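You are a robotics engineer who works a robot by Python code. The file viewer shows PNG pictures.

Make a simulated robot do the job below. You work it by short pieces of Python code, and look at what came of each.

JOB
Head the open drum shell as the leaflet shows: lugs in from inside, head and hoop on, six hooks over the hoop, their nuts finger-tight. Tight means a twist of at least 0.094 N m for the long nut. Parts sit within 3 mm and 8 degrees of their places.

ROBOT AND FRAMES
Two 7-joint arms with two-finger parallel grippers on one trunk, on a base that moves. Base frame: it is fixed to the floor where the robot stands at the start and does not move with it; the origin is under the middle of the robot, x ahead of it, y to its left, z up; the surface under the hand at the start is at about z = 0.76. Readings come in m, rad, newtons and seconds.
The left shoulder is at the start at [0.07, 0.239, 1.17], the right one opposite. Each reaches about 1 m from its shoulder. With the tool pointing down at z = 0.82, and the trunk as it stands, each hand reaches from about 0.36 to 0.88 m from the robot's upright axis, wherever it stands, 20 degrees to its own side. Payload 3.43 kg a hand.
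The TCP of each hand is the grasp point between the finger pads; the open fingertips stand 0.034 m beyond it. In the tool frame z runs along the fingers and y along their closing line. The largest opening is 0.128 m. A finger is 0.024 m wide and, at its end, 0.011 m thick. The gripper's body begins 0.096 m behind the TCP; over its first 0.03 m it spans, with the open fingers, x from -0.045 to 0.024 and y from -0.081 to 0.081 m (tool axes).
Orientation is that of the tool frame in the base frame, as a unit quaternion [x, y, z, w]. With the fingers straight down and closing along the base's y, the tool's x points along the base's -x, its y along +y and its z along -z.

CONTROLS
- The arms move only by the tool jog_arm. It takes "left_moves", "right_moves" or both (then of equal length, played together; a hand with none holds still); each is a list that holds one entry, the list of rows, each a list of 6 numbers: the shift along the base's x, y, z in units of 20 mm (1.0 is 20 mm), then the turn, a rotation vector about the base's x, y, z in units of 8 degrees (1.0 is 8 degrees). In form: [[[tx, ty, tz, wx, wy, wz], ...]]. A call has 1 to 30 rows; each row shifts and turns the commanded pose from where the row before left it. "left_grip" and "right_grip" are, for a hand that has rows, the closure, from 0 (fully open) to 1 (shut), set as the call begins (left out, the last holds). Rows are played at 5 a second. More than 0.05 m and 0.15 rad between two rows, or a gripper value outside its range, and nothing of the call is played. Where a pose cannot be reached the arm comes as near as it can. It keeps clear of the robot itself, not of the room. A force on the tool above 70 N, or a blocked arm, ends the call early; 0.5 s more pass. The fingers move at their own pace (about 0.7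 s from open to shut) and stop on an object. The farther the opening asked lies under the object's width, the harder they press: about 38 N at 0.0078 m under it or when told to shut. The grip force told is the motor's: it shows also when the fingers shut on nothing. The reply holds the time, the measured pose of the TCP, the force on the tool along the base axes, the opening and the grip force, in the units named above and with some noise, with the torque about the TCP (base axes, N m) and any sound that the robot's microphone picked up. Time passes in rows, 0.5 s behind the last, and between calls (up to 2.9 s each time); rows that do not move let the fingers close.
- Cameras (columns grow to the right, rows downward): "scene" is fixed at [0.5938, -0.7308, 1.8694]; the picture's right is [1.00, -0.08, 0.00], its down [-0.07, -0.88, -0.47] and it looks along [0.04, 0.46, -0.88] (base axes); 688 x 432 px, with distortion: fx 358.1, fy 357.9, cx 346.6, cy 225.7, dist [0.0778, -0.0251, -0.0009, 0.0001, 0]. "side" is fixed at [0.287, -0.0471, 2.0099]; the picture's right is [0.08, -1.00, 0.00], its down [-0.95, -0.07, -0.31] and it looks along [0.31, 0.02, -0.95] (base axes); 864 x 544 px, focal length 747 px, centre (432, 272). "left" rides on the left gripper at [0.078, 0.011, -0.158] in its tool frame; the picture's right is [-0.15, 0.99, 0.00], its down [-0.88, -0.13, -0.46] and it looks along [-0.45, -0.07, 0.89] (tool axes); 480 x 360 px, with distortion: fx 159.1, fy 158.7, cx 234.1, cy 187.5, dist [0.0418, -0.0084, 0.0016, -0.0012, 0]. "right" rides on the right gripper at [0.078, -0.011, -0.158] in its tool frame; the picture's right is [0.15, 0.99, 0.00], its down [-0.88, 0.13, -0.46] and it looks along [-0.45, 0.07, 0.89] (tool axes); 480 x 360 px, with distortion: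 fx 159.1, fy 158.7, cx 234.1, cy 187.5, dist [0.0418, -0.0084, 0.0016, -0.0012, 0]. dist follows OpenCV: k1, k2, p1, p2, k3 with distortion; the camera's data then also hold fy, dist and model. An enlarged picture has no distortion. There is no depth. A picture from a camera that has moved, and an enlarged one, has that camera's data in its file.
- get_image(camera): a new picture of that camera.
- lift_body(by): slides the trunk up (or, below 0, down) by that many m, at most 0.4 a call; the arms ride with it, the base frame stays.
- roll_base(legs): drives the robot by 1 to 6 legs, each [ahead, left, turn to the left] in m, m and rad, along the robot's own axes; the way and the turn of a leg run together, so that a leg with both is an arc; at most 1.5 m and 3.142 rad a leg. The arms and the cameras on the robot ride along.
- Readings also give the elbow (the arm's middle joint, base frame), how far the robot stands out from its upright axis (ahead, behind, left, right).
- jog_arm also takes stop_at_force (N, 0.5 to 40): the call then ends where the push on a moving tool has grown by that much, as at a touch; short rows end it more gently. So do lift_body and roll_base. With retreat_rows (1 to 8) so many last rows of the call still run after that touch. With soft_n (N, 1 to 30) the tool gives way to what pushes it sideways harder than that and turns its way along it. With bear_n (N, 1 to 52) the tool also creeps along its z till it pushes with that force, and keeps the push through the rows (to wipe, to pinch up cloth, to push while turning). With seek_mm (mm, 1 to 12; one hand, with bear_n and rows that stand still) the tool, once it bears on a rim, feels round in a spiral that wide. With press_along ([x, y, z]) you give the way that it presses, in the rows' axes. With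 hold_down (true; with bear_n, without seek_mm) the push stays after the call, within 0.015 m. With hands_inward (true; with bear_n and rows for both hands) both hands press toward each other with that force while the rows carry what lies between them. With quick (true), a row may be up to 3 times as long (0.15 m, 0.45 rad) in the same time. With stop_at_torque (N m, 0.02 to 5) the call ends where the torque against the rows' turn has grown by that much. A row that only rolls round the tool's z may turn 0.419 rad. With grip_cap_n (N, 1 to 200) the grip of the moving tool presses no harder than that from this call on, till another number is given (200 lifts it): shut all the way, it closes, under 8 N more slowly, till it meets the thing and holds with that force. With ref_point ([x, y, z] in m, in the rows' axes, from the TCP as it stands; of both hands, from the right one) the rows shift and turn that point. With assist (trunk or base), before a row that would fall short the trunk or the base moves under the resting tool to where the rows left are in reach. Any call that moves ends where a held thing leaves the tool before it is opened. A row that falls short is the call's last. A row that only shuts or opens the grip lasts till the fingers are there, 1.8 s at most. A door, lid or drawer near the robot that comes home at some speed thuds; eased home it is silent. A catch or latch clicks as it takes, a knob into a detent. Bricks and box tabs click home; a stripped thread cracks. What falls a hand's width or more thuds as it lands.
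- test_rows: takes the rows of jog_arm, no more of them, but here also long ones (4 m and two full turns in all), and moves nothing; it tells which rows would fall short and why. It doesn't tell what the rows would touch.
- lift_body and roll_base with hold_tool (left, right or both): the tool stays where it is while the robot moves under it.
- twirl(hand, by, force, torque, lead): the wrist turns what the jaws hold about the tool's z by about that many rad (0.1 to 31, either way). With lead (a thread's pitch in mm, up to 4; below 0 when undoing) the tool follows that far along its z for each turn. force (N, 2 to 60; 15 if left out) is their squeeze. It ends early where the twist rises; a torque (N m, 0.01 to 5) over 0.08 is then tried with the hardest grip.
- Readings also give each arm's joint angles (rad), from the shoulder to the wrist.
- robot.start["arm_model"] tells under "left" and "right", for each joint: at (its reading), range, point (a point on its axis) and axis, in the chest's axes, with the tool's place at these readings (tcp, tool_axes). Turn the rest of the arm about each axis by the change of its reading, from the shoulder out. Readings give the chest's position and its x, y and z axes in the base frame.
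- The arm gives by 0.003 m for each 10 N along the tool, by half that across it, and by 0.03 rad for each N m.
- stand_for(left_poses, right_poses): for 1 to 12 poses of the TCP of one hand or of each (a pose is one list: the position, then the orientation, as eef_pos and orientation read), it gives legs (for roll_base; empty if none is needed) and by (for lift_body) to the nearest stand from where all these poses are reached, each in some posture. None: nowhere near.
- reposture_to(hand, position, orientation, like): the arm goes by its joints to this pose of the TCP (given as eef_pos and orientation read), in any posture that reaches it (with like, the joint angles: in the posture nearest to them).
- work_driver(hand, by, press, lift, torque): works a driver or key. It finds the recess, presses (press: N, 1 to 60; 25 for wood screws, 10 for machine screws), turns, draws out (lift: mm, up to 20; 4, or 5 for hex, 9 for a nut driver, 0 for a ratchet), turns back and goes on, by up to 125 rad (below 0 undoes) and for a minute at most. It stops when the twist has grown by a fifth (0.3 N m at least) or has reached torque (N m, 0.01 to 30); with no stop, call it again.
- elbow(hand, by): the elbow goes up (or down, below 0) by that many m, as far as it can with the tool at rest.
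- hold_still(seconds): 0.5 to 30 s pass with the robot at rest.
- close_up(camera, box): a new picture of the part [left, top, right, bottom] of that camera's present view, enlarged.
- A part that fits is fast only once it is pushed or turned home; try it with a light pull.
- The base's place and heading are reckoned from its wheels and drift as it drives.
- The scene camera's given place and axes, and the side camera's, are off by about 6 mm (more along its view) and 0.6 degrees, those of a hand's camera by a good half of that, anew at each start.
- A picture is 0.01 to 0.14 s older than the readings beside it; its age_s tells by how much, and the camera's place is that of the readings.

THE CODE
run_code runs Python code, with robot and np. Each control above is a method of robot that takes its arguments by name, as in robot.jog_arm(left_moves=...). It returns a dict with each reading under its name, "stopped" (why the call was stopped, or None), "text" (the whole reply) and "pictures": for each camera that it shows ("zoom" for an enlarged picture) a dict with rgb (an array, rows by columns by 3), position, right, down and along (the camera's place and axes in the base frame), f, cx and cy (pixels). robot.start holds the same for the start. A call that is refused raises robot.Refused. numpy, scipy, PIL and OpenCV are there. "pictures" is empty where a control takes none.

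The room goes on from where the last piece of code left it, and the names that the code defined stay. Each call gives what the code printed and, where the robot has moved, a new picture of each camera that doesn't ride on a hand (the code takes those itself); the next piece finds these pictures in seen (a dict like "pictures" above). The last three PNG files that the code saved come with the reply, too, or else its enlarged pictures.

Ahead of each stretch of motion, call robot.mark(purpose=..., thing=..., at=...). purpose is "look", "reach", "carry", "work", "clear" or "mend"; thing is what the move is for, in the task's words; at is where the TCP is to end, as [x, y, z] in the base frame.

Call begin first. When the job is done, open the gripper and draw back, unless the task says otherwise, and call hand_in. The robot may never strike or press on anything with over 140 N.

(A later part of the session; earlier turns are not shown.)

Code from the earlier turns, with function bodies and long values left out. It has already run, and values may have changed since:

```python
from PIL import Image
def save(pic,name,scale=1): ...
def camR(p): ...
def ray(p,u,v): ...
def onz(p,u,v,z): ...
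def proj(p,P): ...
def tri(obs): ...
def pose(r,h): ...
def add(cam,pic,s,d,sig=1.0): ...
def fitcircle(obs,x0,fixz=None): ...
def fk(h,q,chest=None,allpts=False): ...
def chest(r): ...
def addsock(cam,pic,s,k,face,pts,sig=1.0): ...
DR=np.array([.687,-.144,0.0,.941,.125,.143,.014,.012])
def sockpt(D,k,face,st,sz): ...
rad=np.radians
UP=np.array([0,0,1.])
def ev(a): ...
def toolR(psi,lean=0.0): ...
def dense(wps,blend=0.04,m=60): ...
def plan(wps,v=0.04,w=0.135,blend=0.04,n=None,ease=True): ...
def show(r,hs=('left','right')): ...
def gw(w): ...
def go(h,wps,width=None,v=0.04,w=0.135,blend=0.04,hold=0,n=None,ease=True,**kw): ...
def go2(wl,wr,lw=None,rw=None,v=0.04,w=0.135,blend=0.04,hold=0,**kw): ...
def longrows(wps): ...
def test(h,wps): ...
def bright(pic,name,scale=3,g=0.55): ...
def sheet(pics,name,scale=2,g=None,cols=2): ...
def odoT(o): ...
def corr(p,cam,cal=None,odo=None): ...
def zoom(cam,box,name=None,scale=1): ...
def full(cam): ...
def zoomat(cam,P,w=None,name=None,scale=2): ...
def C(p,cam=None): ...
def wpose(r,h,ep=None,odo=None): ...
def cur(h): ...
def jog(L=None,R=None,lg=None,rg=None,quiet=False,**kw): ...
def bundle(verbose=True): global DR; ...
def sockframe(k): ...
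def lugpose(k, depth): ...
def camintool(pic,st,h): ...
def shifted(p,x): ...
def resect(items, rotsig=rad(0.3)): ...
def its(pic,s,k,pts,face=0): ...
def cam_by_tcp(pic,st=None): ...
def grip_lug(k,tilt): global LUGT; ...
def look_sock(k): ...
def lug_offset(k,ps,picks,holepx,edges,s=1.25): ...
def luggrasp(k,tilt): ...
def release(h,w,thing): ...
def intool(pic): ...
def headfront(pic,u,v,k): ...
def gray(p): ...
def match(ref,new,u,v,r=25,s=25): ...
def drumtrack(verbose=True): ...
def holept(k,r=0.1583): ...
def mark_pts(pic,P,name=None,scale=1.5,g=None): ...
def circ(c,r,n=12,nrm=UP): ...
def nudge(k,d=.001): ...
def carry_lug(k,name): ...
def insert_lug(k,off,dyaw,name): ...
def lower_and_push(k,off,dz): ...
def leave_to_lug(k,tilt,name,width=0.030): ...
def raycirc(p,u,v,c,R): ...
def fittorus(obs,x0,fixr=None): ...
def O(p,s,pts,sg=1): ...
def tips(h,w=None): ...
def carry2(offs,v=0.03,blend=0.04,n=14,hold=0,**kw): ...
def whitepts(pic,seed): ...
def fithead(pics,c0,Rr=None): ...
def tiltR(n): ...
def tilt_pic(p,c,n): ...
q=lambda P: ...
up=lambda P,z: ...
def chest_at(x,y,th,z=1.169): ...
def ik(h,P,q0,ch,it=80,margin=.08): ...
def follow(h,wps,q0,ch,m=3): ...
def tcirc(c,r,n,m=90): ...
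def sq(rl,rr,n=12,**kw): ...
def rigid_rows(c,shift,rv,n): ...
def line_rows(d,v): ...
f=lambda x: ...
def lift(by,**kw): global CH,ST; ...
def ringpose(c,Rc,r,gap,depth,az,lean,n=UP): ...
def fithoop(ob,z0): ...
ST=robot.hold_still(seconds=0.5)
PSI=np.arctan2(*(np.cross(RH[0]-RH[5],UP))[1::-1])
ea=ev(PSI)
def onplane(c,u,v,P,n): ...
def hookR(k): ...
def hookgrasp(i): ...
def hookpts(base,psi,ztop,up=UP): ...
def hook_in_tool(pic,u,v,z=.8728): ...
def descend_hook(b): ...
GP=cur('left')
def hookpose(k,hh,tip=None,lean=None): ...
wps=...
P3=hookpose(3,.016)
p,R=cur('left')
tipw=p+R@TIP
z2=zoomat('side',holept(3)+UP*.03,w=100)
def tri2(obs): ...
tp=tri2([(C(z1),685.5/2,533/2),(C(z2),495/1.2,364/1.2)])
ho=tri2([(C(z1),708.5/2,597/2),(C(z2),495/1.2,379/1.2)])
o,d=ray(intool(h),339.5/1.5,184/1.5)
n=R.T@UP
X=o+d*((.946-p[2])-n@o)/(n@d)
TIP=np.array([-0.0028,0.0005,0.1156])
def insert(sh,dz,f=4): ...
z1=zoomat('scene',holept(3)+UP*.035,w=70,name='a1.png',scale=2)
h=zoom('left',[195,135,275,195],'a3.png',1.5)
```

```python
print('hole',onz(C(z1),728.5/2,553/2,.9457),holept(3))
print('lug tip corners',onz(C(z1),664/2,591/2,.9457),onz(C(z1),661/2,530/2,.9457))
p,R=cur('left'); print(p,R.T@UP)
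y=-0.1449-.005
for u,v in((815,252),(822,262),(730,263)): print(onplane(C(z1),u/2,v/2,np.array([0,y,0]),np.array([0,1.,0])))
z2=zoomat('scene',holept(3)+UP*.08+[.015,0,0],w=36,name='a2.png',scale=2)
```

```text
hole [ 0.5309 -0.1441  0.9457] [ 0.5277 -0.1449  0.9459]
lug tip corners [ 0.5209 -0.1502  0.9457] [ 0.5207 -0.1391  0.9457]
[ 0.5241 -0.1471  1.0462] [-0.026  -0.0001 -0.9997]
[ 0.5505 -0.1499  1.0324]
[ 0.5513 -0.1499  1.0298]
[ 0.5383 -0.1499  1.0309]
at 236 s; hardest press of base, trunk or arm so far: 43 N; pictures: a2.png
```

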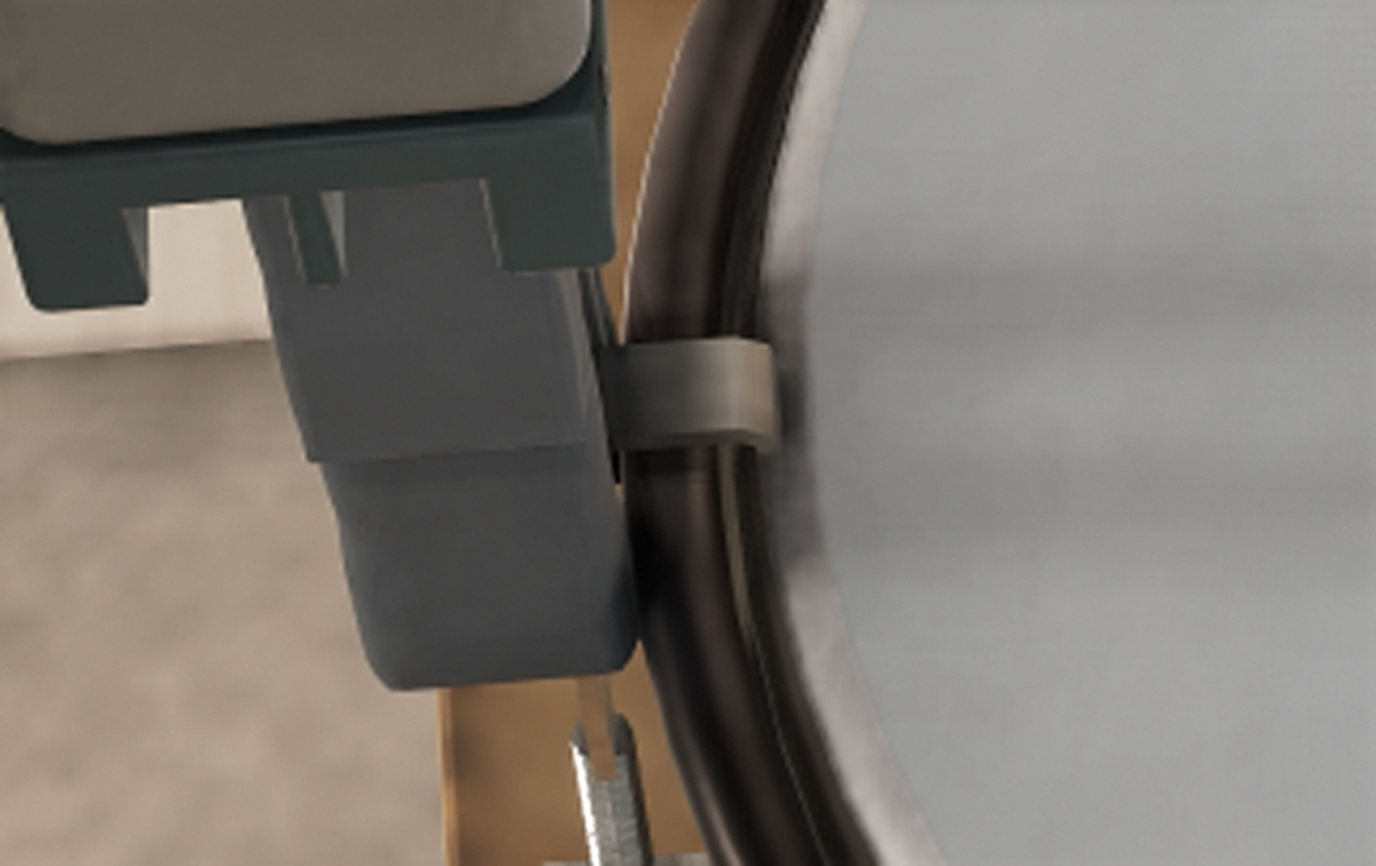

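```python
robot.mark(purpose='mend',thing='hook',at=(p+[-.004,.001,-.003]).tolist())
rows=np.array([[-.0015,.0005,0.0003],[-.0012,.0003,0],[-.001,0,0],[-.0006,0,0],[0,0,0]]); rows=np.c_[rows/.02,np.zeros((5,3))]
jog(L=rows,stop_at_force=3,quiet=True); print(cur('left')[0]-p,ST['stopped'],ST['left_ft_force'])
z1=zoomat('scene',holept(3)+UP*.035,w=70,name='a1.png',scale=2)
```

```text
[-0.0041  0.0004  0.0003] None [1.2, -0.3, -0.4]
at 237 s; hardest press of base, trunk or arm so far: 43 N; pictures: scene, side, a1.png
```

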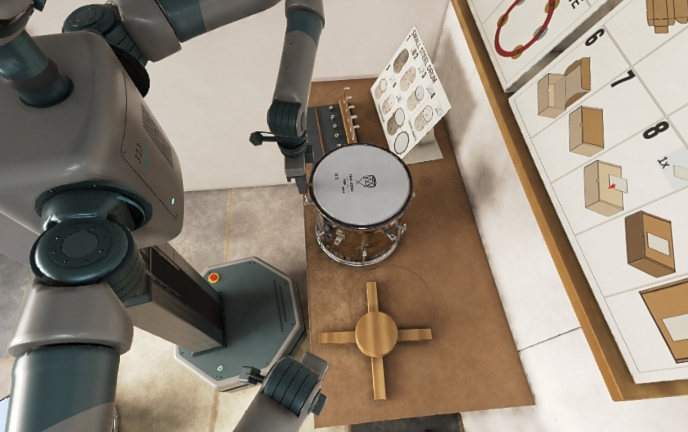

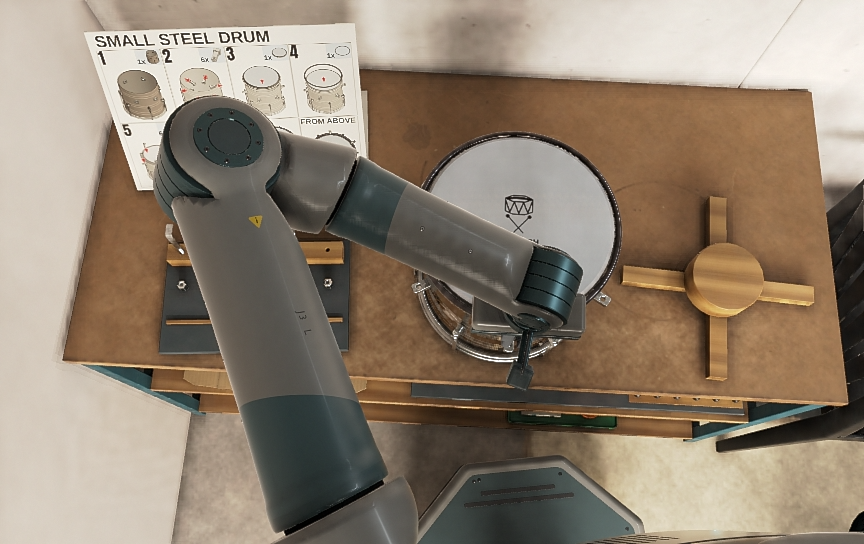

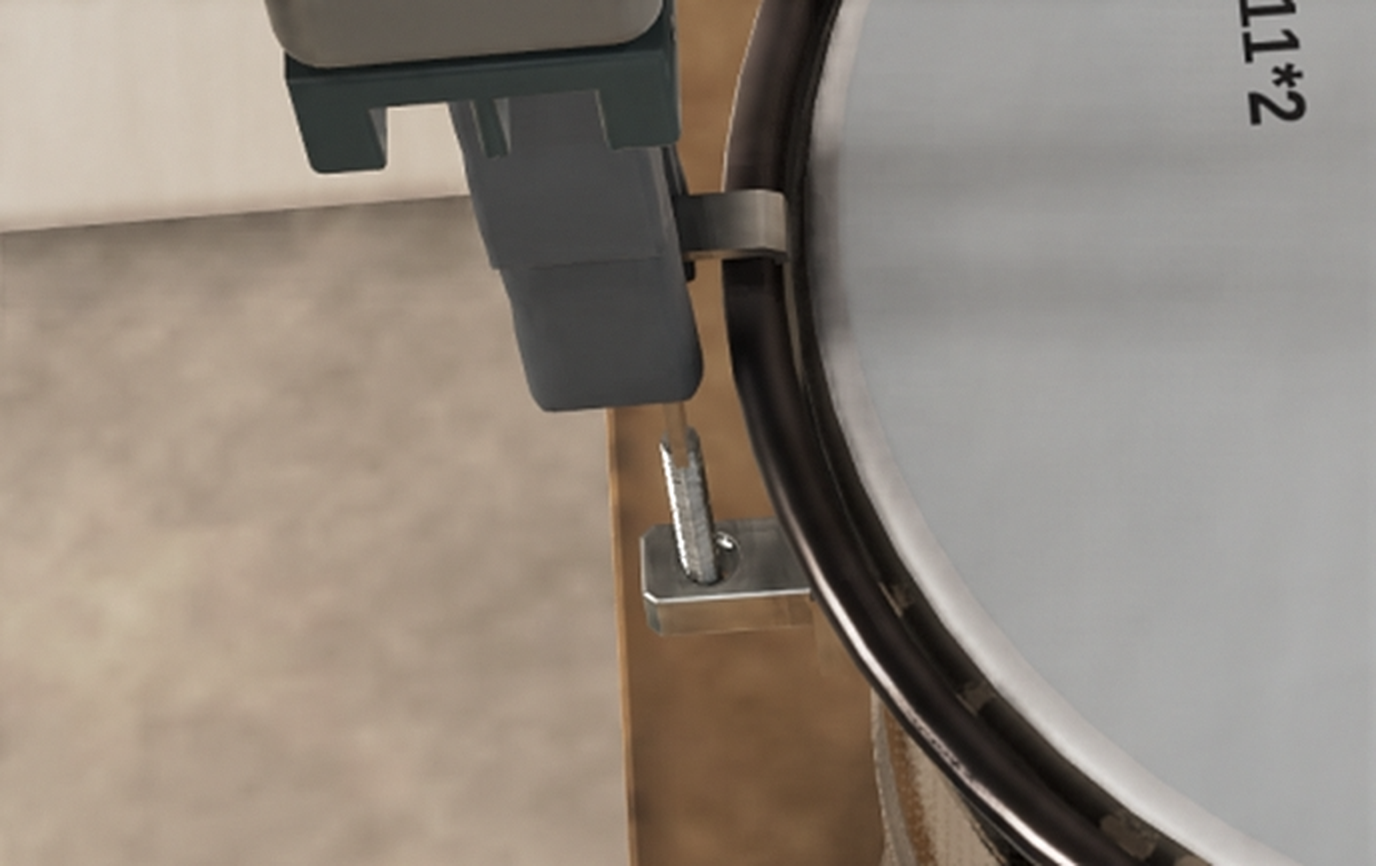

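```python
p=cur('left')[0]
robot.mark(purpose='carry',thing='hook',at=(p+[.0007,0,-.004]).tolist())
rows=np.array([[.0005,0,-.0015],[.0003,0,-.0012],[0,0,-.001],[0,0,-.001],[0,0,-.001],[0,0,-.001]]); rows=np.c_[rows/.02,np.zeros((len(rows),3))]
jog(L=rows,stop_at_force=4,quiet=True); print(cur('left')[0]-p,cur('left')[0],ST['stopped'],ST['left_ft_force'])
z1=zoomat('scene',holept(3)+UP*.035,w=70,name='a1.png',scale=2)
h=zoom('left',[195,135,275,195],'a3.png',1.5)
```

```text
[-0.      0.0015 -0.0074] [ 0.52   -0.1452  1.0391] None [1.6, -0.5, 2.0]
at 239 s; hardest press of base, trunk or arm so far: 43 N; pictures: scene, side, a1.png, a3.png
```

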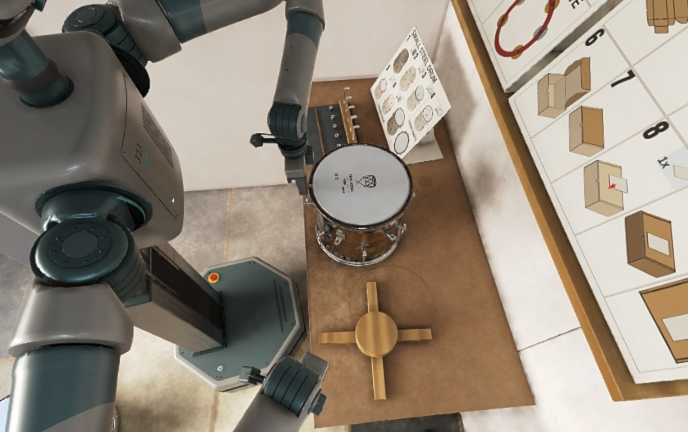

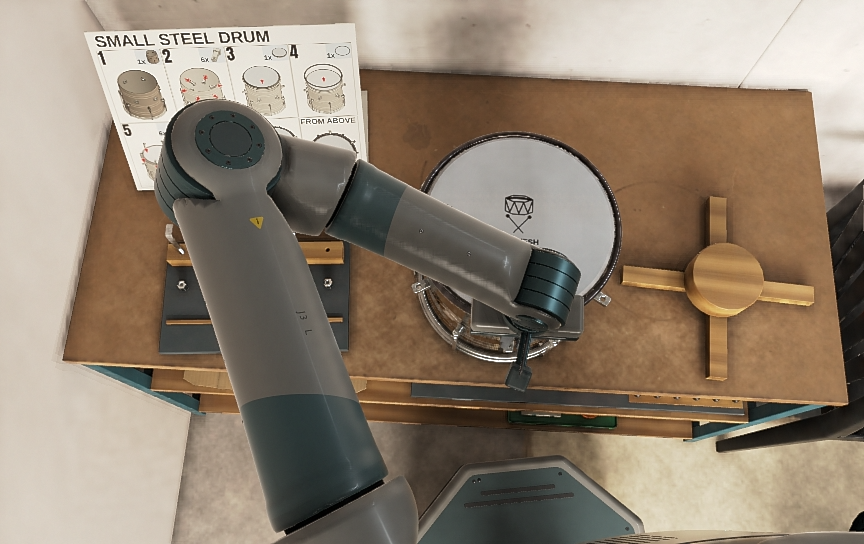

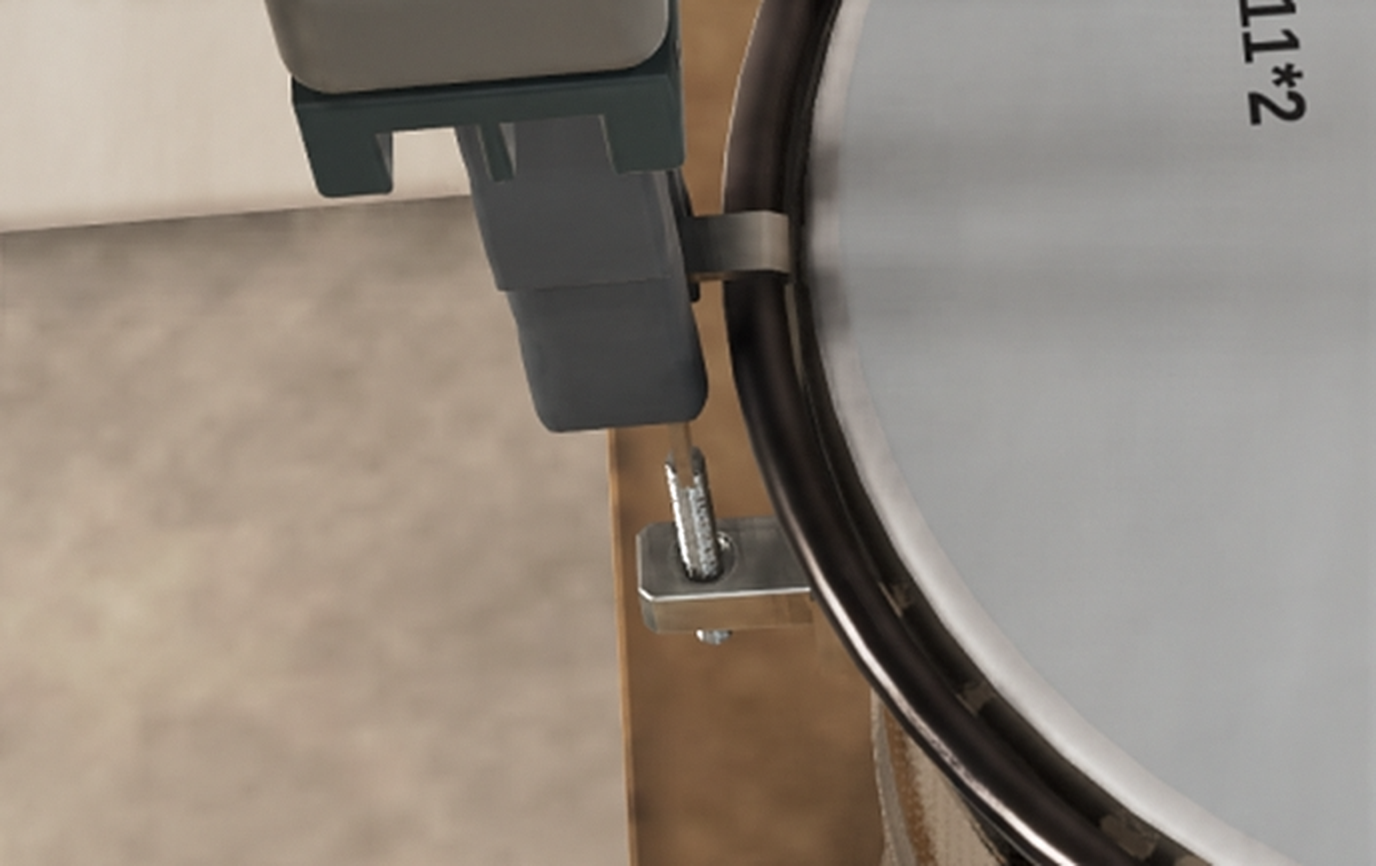

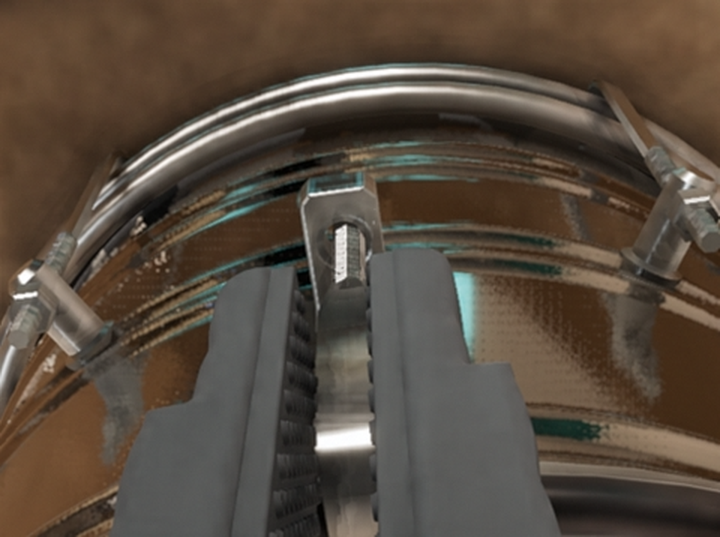

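```python
print('tip',onplane(C(z1),714/2,635/2,np.array([0,-.1445,0]),np.array([0,1.,0])), 'hole',onz(C(z1),703/2,553/2,.9457))
print('claw',onplane(C(z1),765/2,268/2,np.array([0,-.1495,0]),np.array([0,1.,0])))
GOFF=GP[0]-hookgrasp(5)[0]; print(GOFF)
def to_hook(i,mid=(),first=None):
    p,R=cur('left'); g=hookgrasp(i); gp=g[0]+GOFF*[1,1,0]+np.array([0,-.0008,0])
    wps=[(p+UP*.04+R[:,0]*.004,R,.02)]+list(mid)+[(gp+UP*.075,g[1],.04),(gp,g[1])]
    return wps
wps=to_hook(4,[(np.array([.58,.05,1.08]),toolR(PSI*.5),.08)])
print(test('left',wps))
```

```text
tip [ 0.5266 -0.1445  0.9231] hole [ 0.527  -0.1438  0.9457]
claw [ 0.5431 -0.1495  1.0286]
[ 0.0001 -0.0003 -0.0007]
every row is in reach
at 239 s; hardest press of base, trunk or arm so far: 43 N; pictures: scene, side
```

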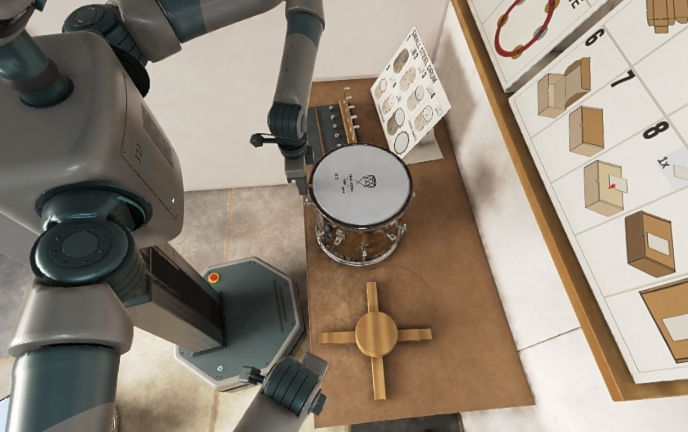

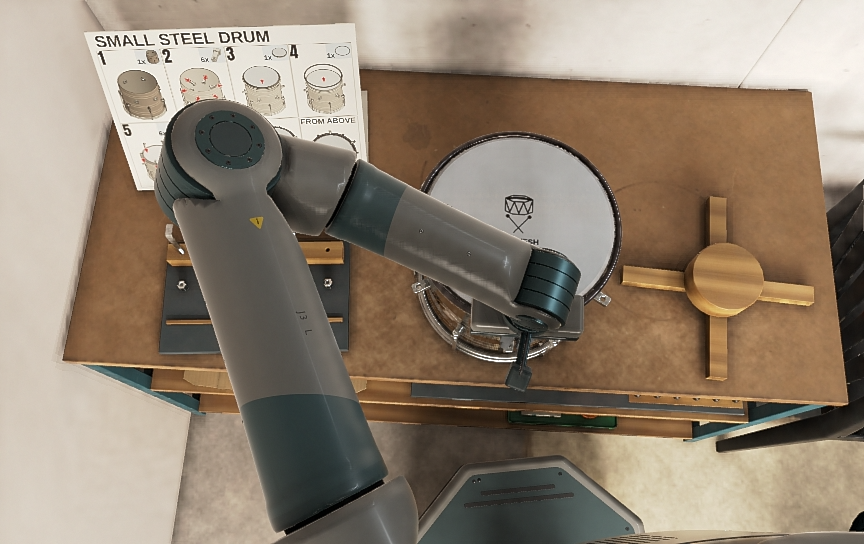

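```python
release('left',.028,'hook')
robot.mark(purpose='reach',thing='hook',at=wps[-1][0].tolist())
go('left',wps,v=.04,hold=1,quiet=True)
print(cur('left')[0]-wps[-1][0],ST['left_ft_force'],ST['stopped'])
h=zoom('left',[195,135,275,195],'a3.png',1.5)
z1=zoomat('scene',holept(3)+UP*.035,w=70,name='a1.png',scale=2)
z2=zoomat('side',holept(3)+UP*.04,w=100,name='a2.png',scale=1.2)
```

```text
[ 0.0023  0.0014 -0.0012] [-0.3, 0.2, 0.9] None
at 244 s; hardest press of base, trunk or arm so far: 43 N; pictures: scene, side, a3.png, a1.png, a2.png
```

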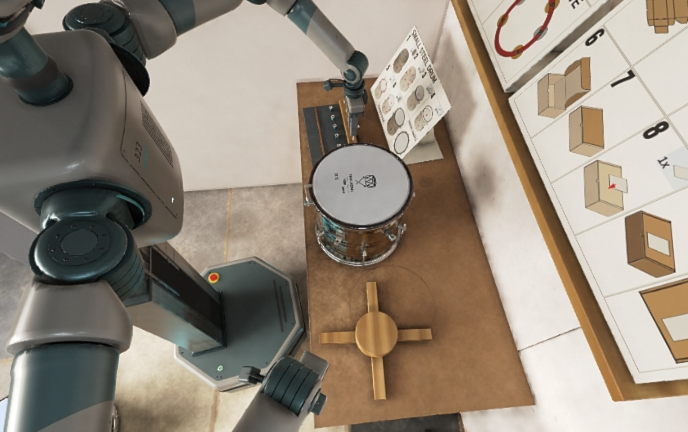

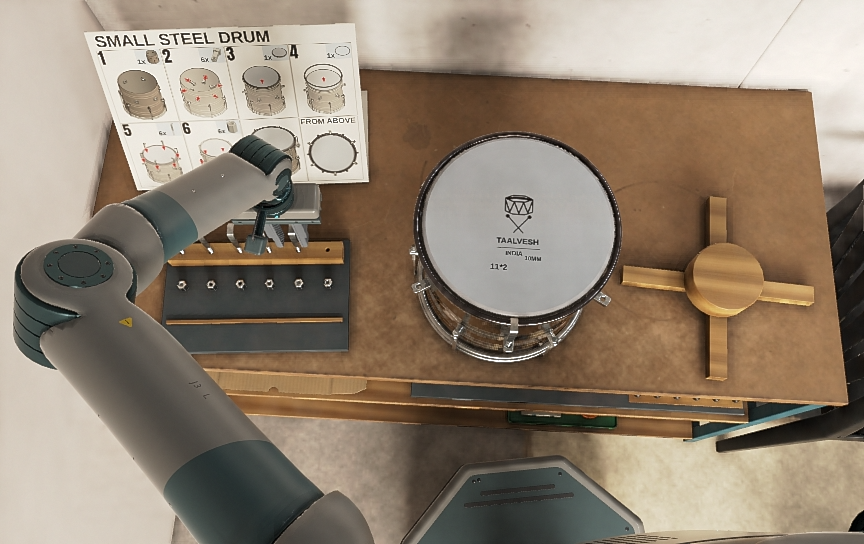

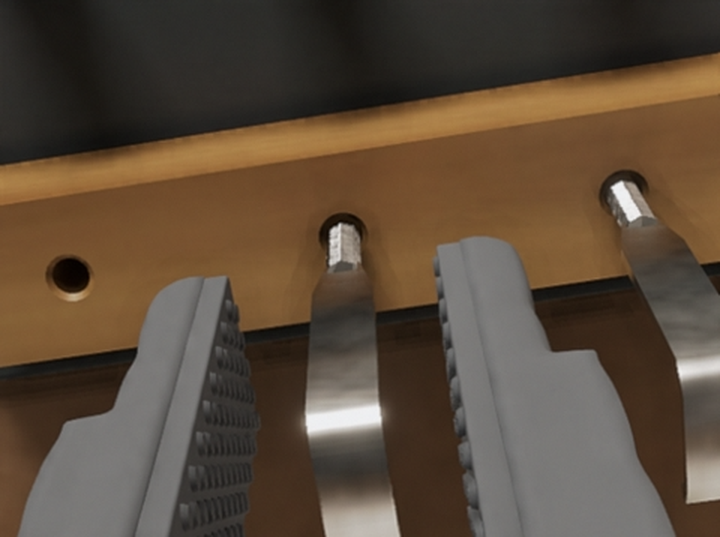

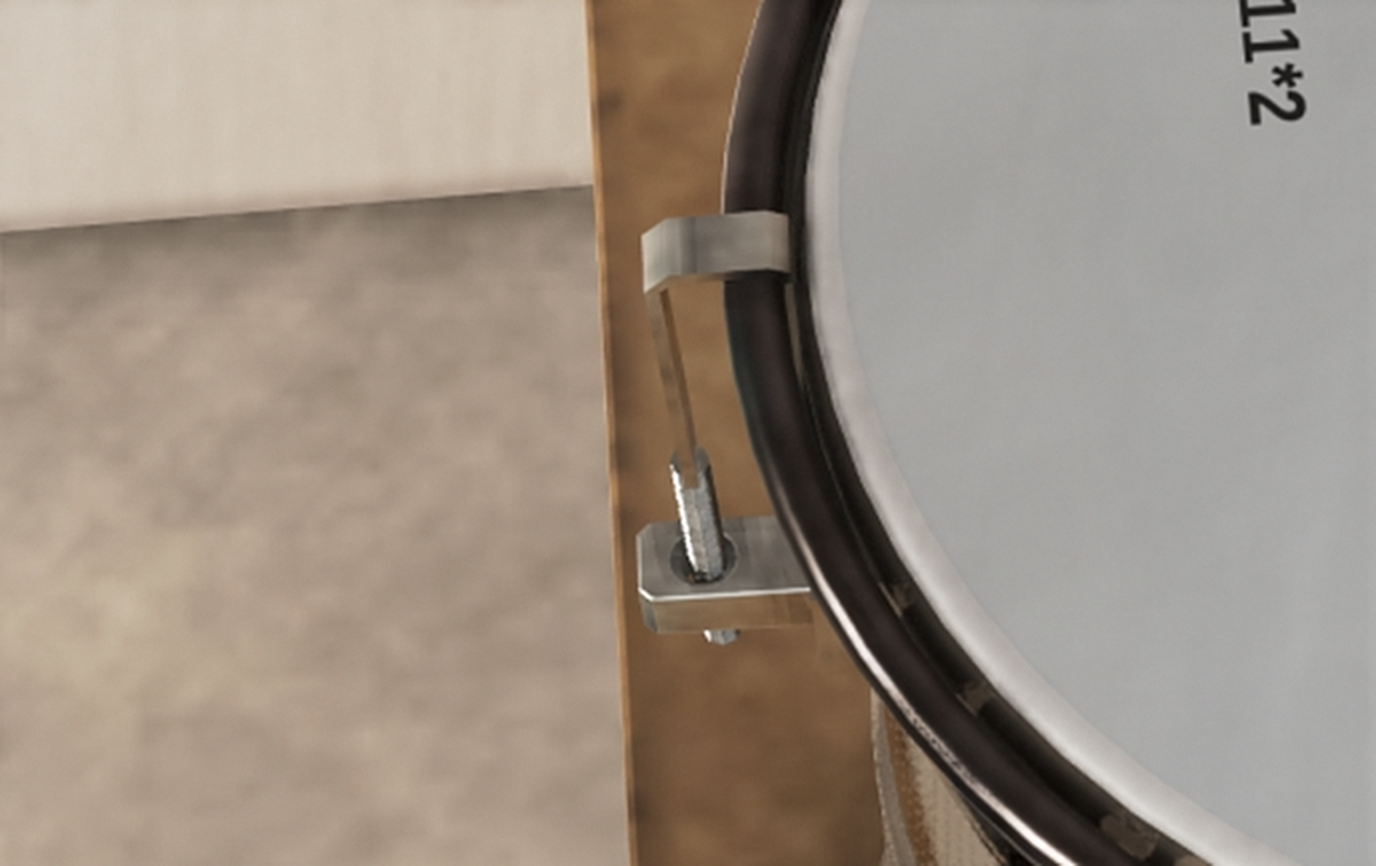

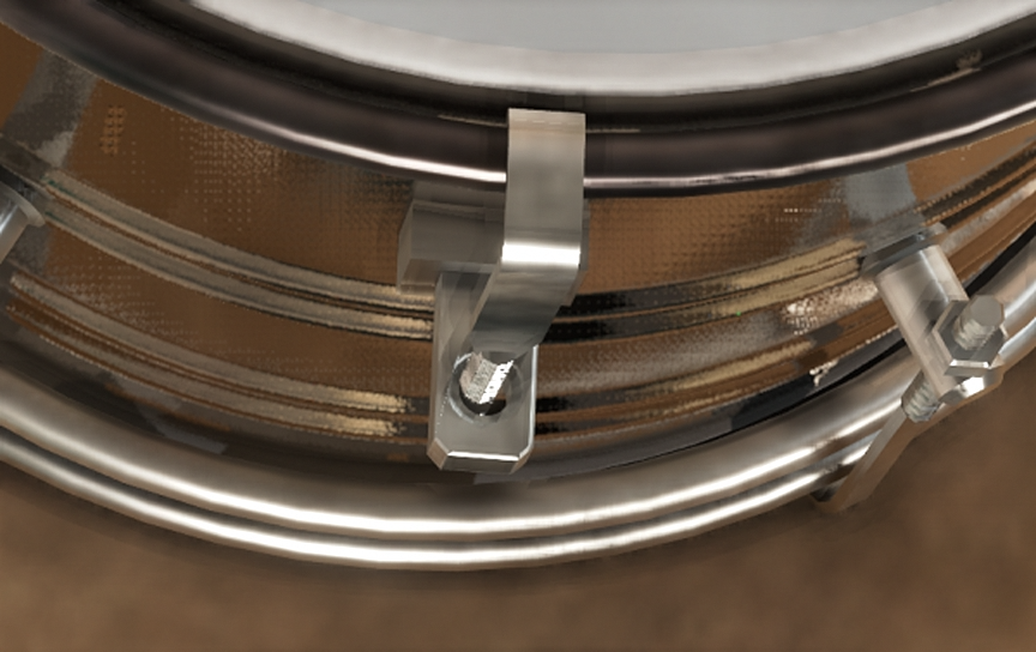

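```python
b=hook_in_tool(h,343.5/1.5,418/1.5); print(b)
def grab(b):
    p,R=cur('left'); sh=R@[b[0]+.007,b[1]+.0005,0]; sh[2]=0
    robot.mark(purpose='reach',thing='hook',at=(p+sh).tolist())
    if np.linalg.norm(sh)>.0014: jog(L=[np.r_[sh/.02,0,0,0]],quiet=True)
    jog(L=np.zeros((1,6)),lg=1.0,quiet=True)
    print('shift',sh,cur('left')[0]-p,'z',cur('left')[0][2],ST['left_gripper_width'],ST['left_ft_force'])
    return zoom('left',[195,135,275,195],'a_g.png',1.5)
YAW={3:0,2:-60,1:-120,0:-180,4:60,5:120}
def yawR(deg,lean=0): return toolR(rad(deg)+DR[2],lean)
def carry_wps(k):
    p0,R0=cur('left'); P=hookpose(k,.012); out=ev(DR[2]+k*np.pi/3); y=YAW[k]
    w=[(p0+UP*.06+ea*.0012,R0,.02)]
    if k==2: w+=[(np.array([.63,.08,1.10]),yawR(-35),.06),(P[0]+out*.006+UP*.045,P[1],.02)]
    if k==1: w+=[(np.array([.705,.17,1.08]),yawR(-35),.06),(np.array([.75,.06,1.13]),yawR(-95),.04),(P[0]+out*.006+UP*.045,P[1],.02)]
    if k==0: w+=[(np.array([.70,.18,1.12]),yawR(-35),.06),(np.array([.79,.03,1.18]),yawR(-110),.06),(P[0]+out*.015+UP*.095,P[1],.03),(P[0]+out*.006+UP*.045,P[1],.02)]
    if k==4: w+=[(np.array([.64,.12,1.17]),yawR(15),.06),(np.array([.60,-.16,1.185]),yawR(45),.06),(P[0]+out*.015+UP*.10,P[1],.025),(P[0]+out*.006+UP*.045,P[1],.02)]
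    if k==5: w+=[(np.array([.68,.14,1.17]),yawR(25),.06),(np.array([.73,-.13,1.185]),yawR(85),.06),(P[0]+out*.015+UP*.10,P[1],.025),(P[0]+out*.006+UP*.045,P[1],.02)]
    return w+[(P[0]+UP*.028,P[1],.008),P]
def hover_pics(k):
    z1=zoomat('scene',holept(k)+UP*.035,w=70,name='a1.png',scale=1.5); z2=zoomat('side',holept(k)+UP*.03,w=100,name='a2.png',scale=1.2); h=zoom('left',[215,140,255,170],'a3.png',2)
    return z1,z2,h
g=grab(b)
wps=carry_wps(2); print(test('left',wps))
robot.mark(purpose='carry',thing='hook',at=wps[-1][0].tolist())
go('left',wps,v=.035,hold=1,quiet=True); print(cur('left')[0]-wps[-1][0],ST['left_ft_force'],ST['left_elbow'])
z1,z2,h=hover_pics(2)
```

```text
[-0.004  -0.0002  0.015 ]
shift [-0.003  0.     0.   ] [-0.0032 -0.0005  0.0001] z 0.8879 0.0093 [0.3, -0.6, -0.8]
every row is in reach
[ 0.0002 -0.0035  0.0036] [-0.2, -0.4, -0.5] [0.4645, 0.2831, 1.4432]
at 248 s; hardest press of base, trunk or arm so far: 43 N; pictures: scene, side, a1.png, a2.png, a3.png
```

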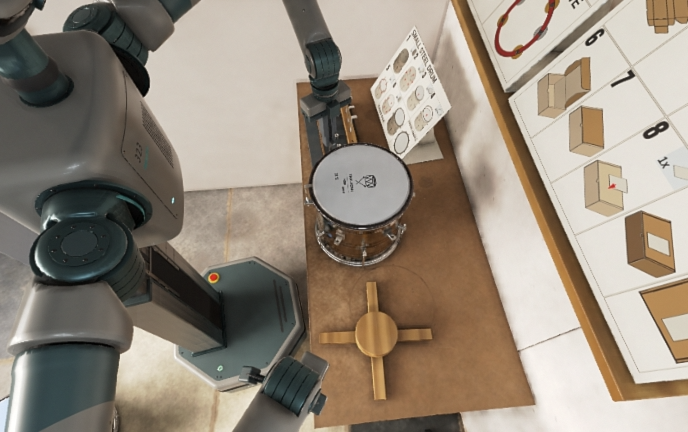

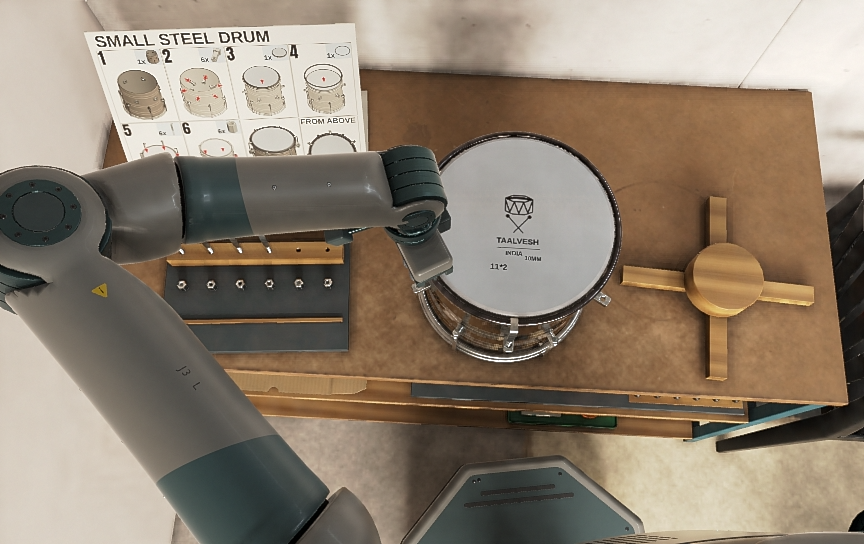

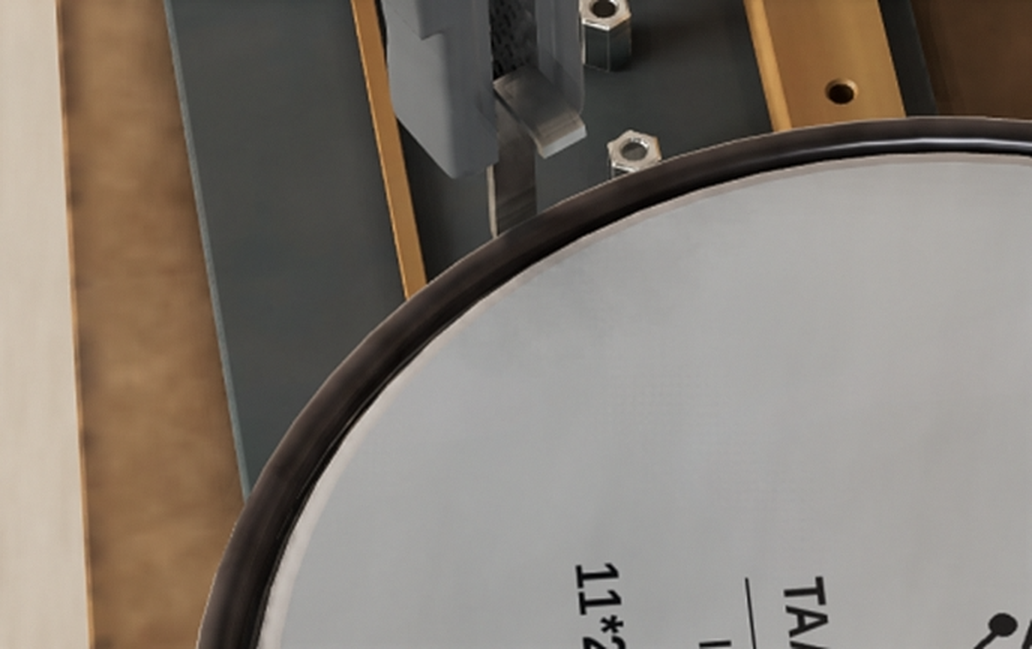

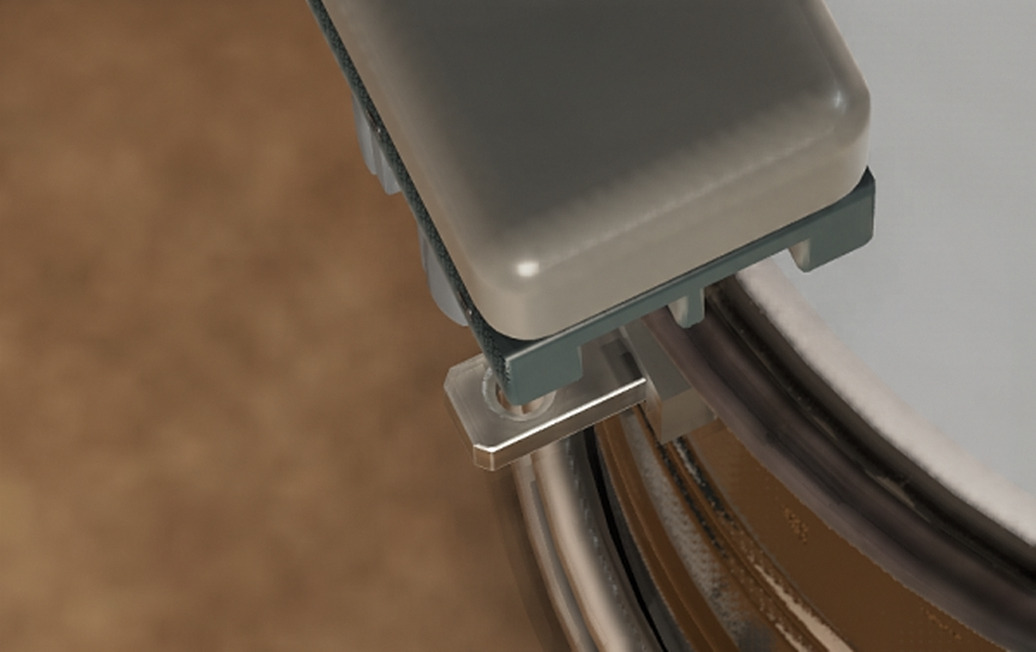

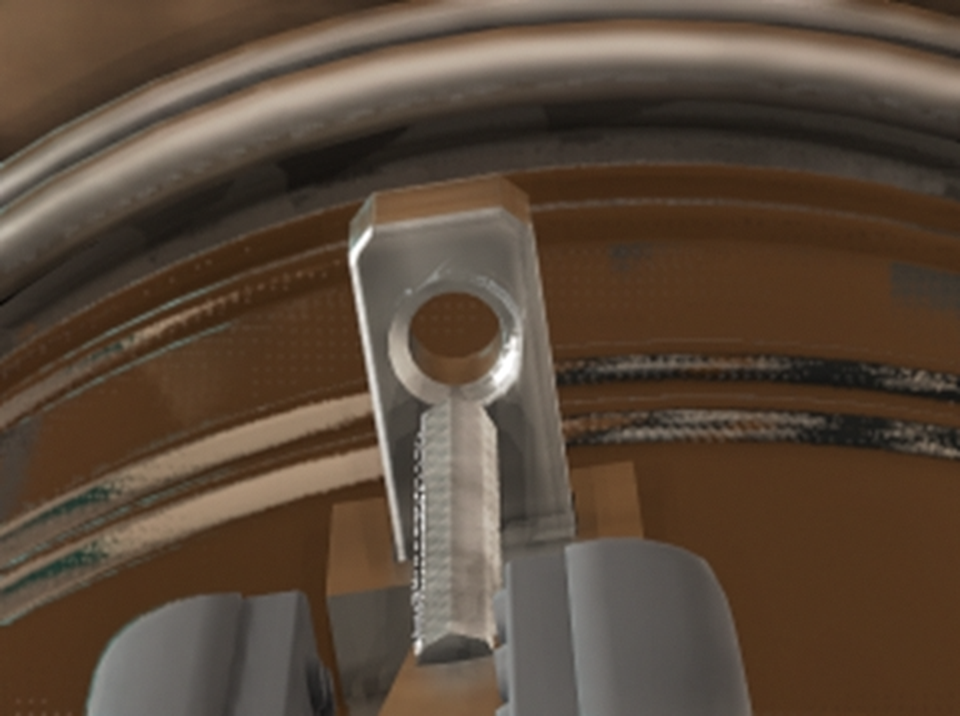

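```python
def hook_off(h,k,tip,hole,s=2,tz=.1152):
    p,R=wpose(h['st'],'left'); ih=intool(h); n=R.T@UP
    o,d=ray(ih,tip[0]/s,tip[1]/s); T=o+d*(tz-o[2])/d[2]
    o,d=ray(ih,hole[0]/s,hole[1]/s); X=o+d*((.9457-p[2])-n@o)/(n@d)
    D=R@(X-T); out=ev(DR[2]+k*np.pi/3)
    print('tip tool',T,'hole world',p+R@X,holept(k),'D',D,'out',D@out,'tan',D@np.cross(UP,out),'lean',np.degrees(n[:2]))
    return D
D=hook_off(h,2,(458,434),(455,342))
print(onz(C(z2),520/1.2,392/1.2,.9457))
Image.open('a_g.png').save('a_g2.png')
```

```text
tip tool [-0.0047  0.0013  0.1152] hole world [ 0.6068 -0.0095  0.9457] [ 0.6059 -0.0073  0.9459] D [-0.0009  0.002  -0.0162] out 0.0021900177908829245 tan -0.00023680814162529754 lean [-1.1231  0.1137]
[ 0.6053 -0.0071  0.9457]
at 248 s; hardest press of base, trunk or arm so far: 43 N; pictures: a_g2.png
```

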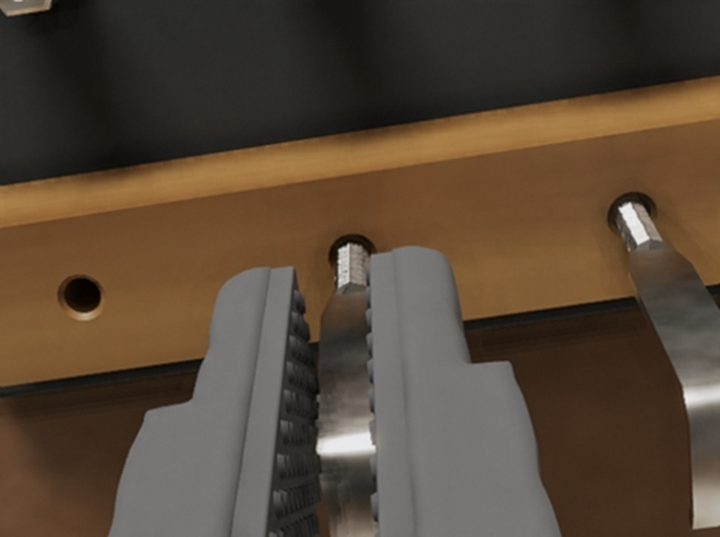

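```python
def seat(k,D,bias=.0005,zend=1.038,f=4):
    p=cur('left')[0]; out=ev(DR[2]+k*np.pi/3); sh=D*[1,1,0]+out*bias
    robot.mark(purpose='carry',thing='hook',at=[p[0]+sh[0],p[1]+sh[1],zend])
    insert(sh,p[2]-zend,f)
    z1=zoomat('scene',holept(k)+UP*.06,w=70,name='a1.png',scale=1.5); z2=zoomat('side',holept(k)+UP*.03,w=100,name='a2.png',scale=1.2); h=zoom('left',[195,135,275,195],'a3.png',2)
    return z1,z2,h
z1,z2,h=seat(2,D)
```

```text
moved [-0.0023  0.0048 -0.0358] z 1.0412 stopped in row 9 (left hand): the force on the tool changed by as much as was asked; the commanded pose now lies on the row's line, as far along as the tool got [-0.1, 0.0, -0.8]
at 251 s; hardest press of base, trunk or arm so far: 43 N; pictures: scene, side, a1.png, a2.png, a3.png
```

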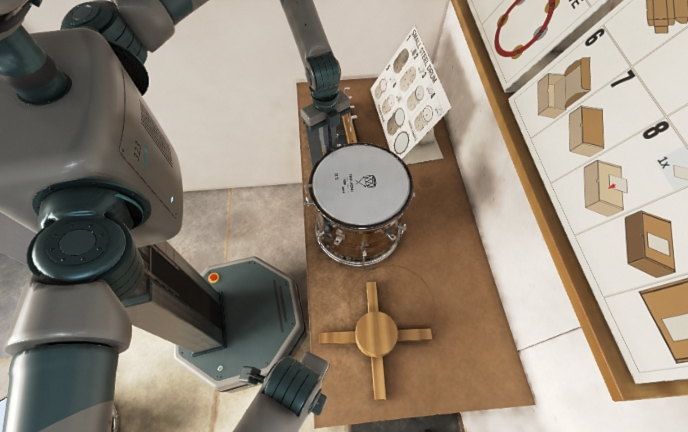

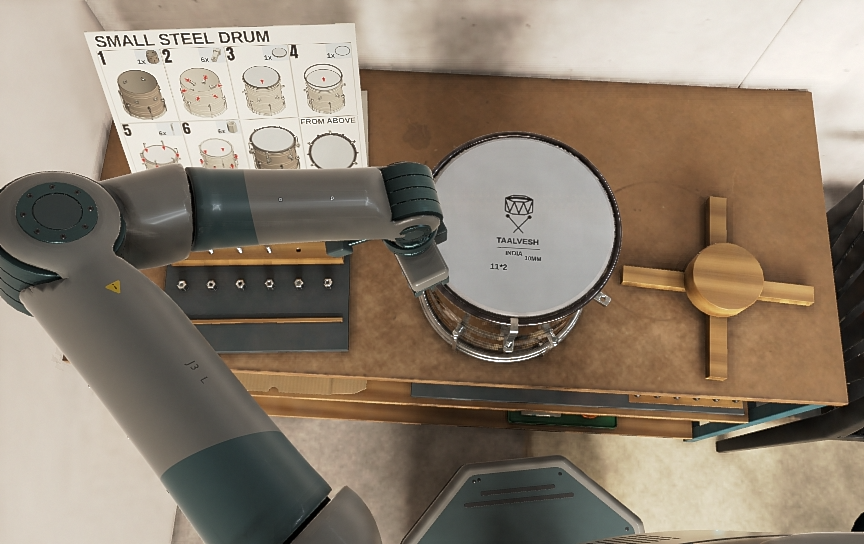

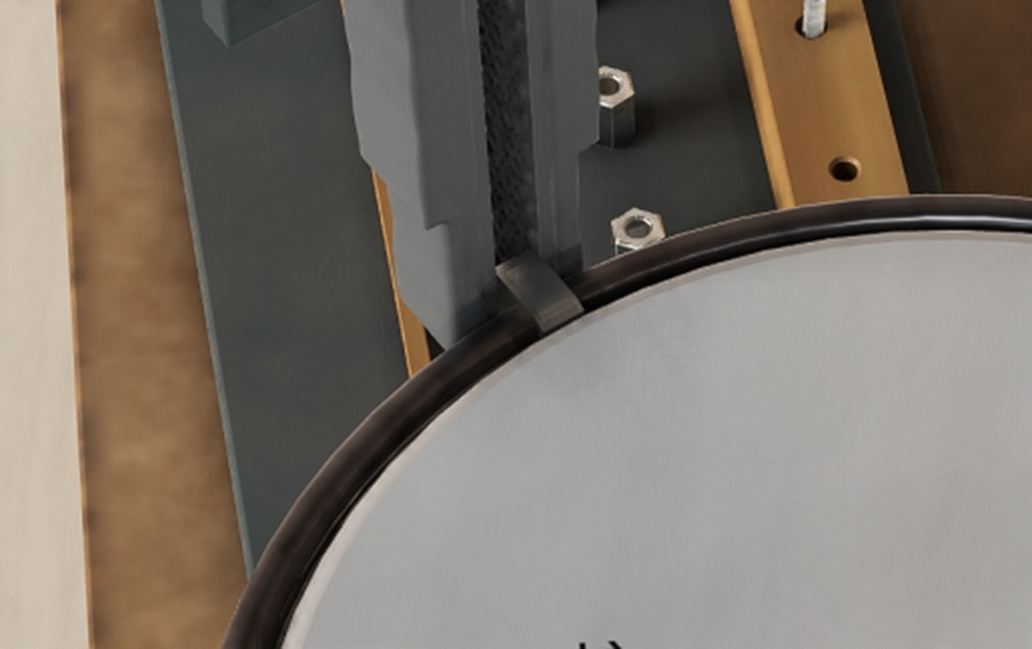

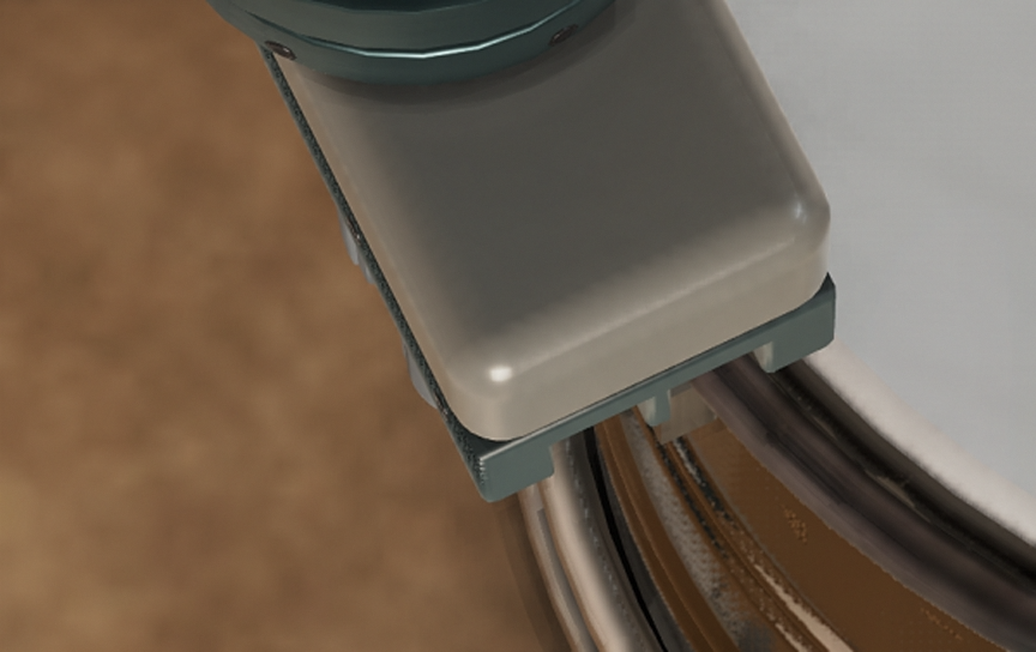

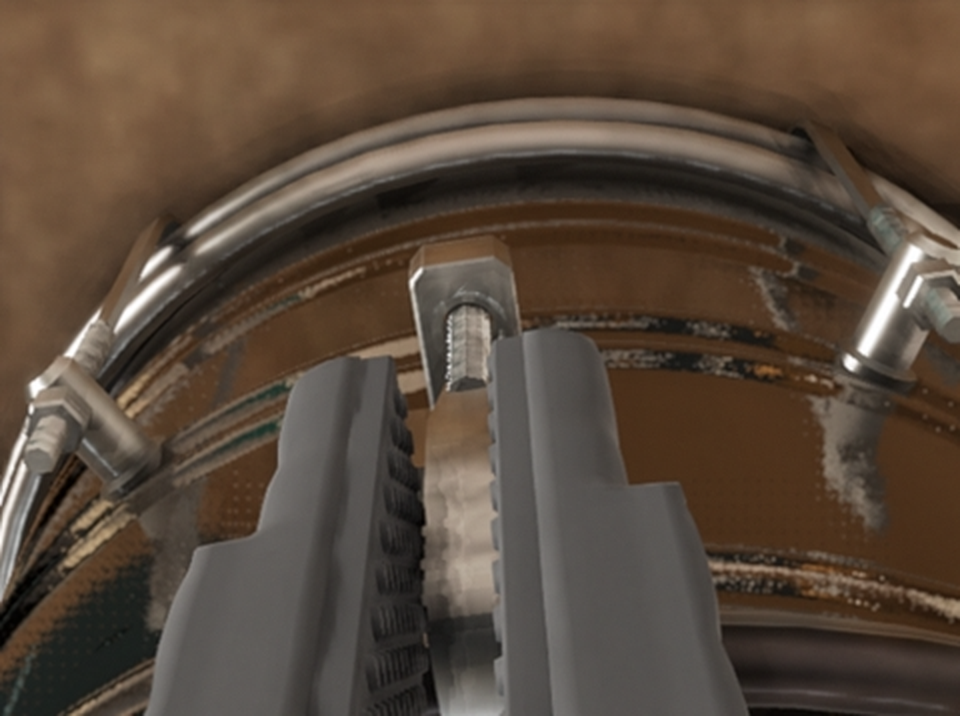

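```python
def rr(P): return np.hypot(P[0]-DR[0],P[1]-DR[1]),np.degrees(np.arctan2(P[1]-DR[1],P[0]-DR[0])-DR[2])%360
z1=zoomat('scene',holept(2,.145)+UP*.08,w=30,name='a1.png',scale=1.5)
z3=zoomat('scene',holept(3,.145)+UP*.08,w=30,name='a2.png',scale=1.5)
def hookmodel(k,ztop=1.0286,dr=0):
    out=ev(DR[2]+k*np.pi/3); b=holept(k)+out*dr
    return hookpts(b,DR[2]+k*np.pi/3+np.pi,ztop)
mark_pts(z1,hookmodel(2),'a1.png',1.5); mark_pts(z3,hookmodel(3),'a2.png',1.5)
```

```text
at 251 s; hardest press of base, trunk or arm so far: 43 N; pictures: a1.png, a2.png
```

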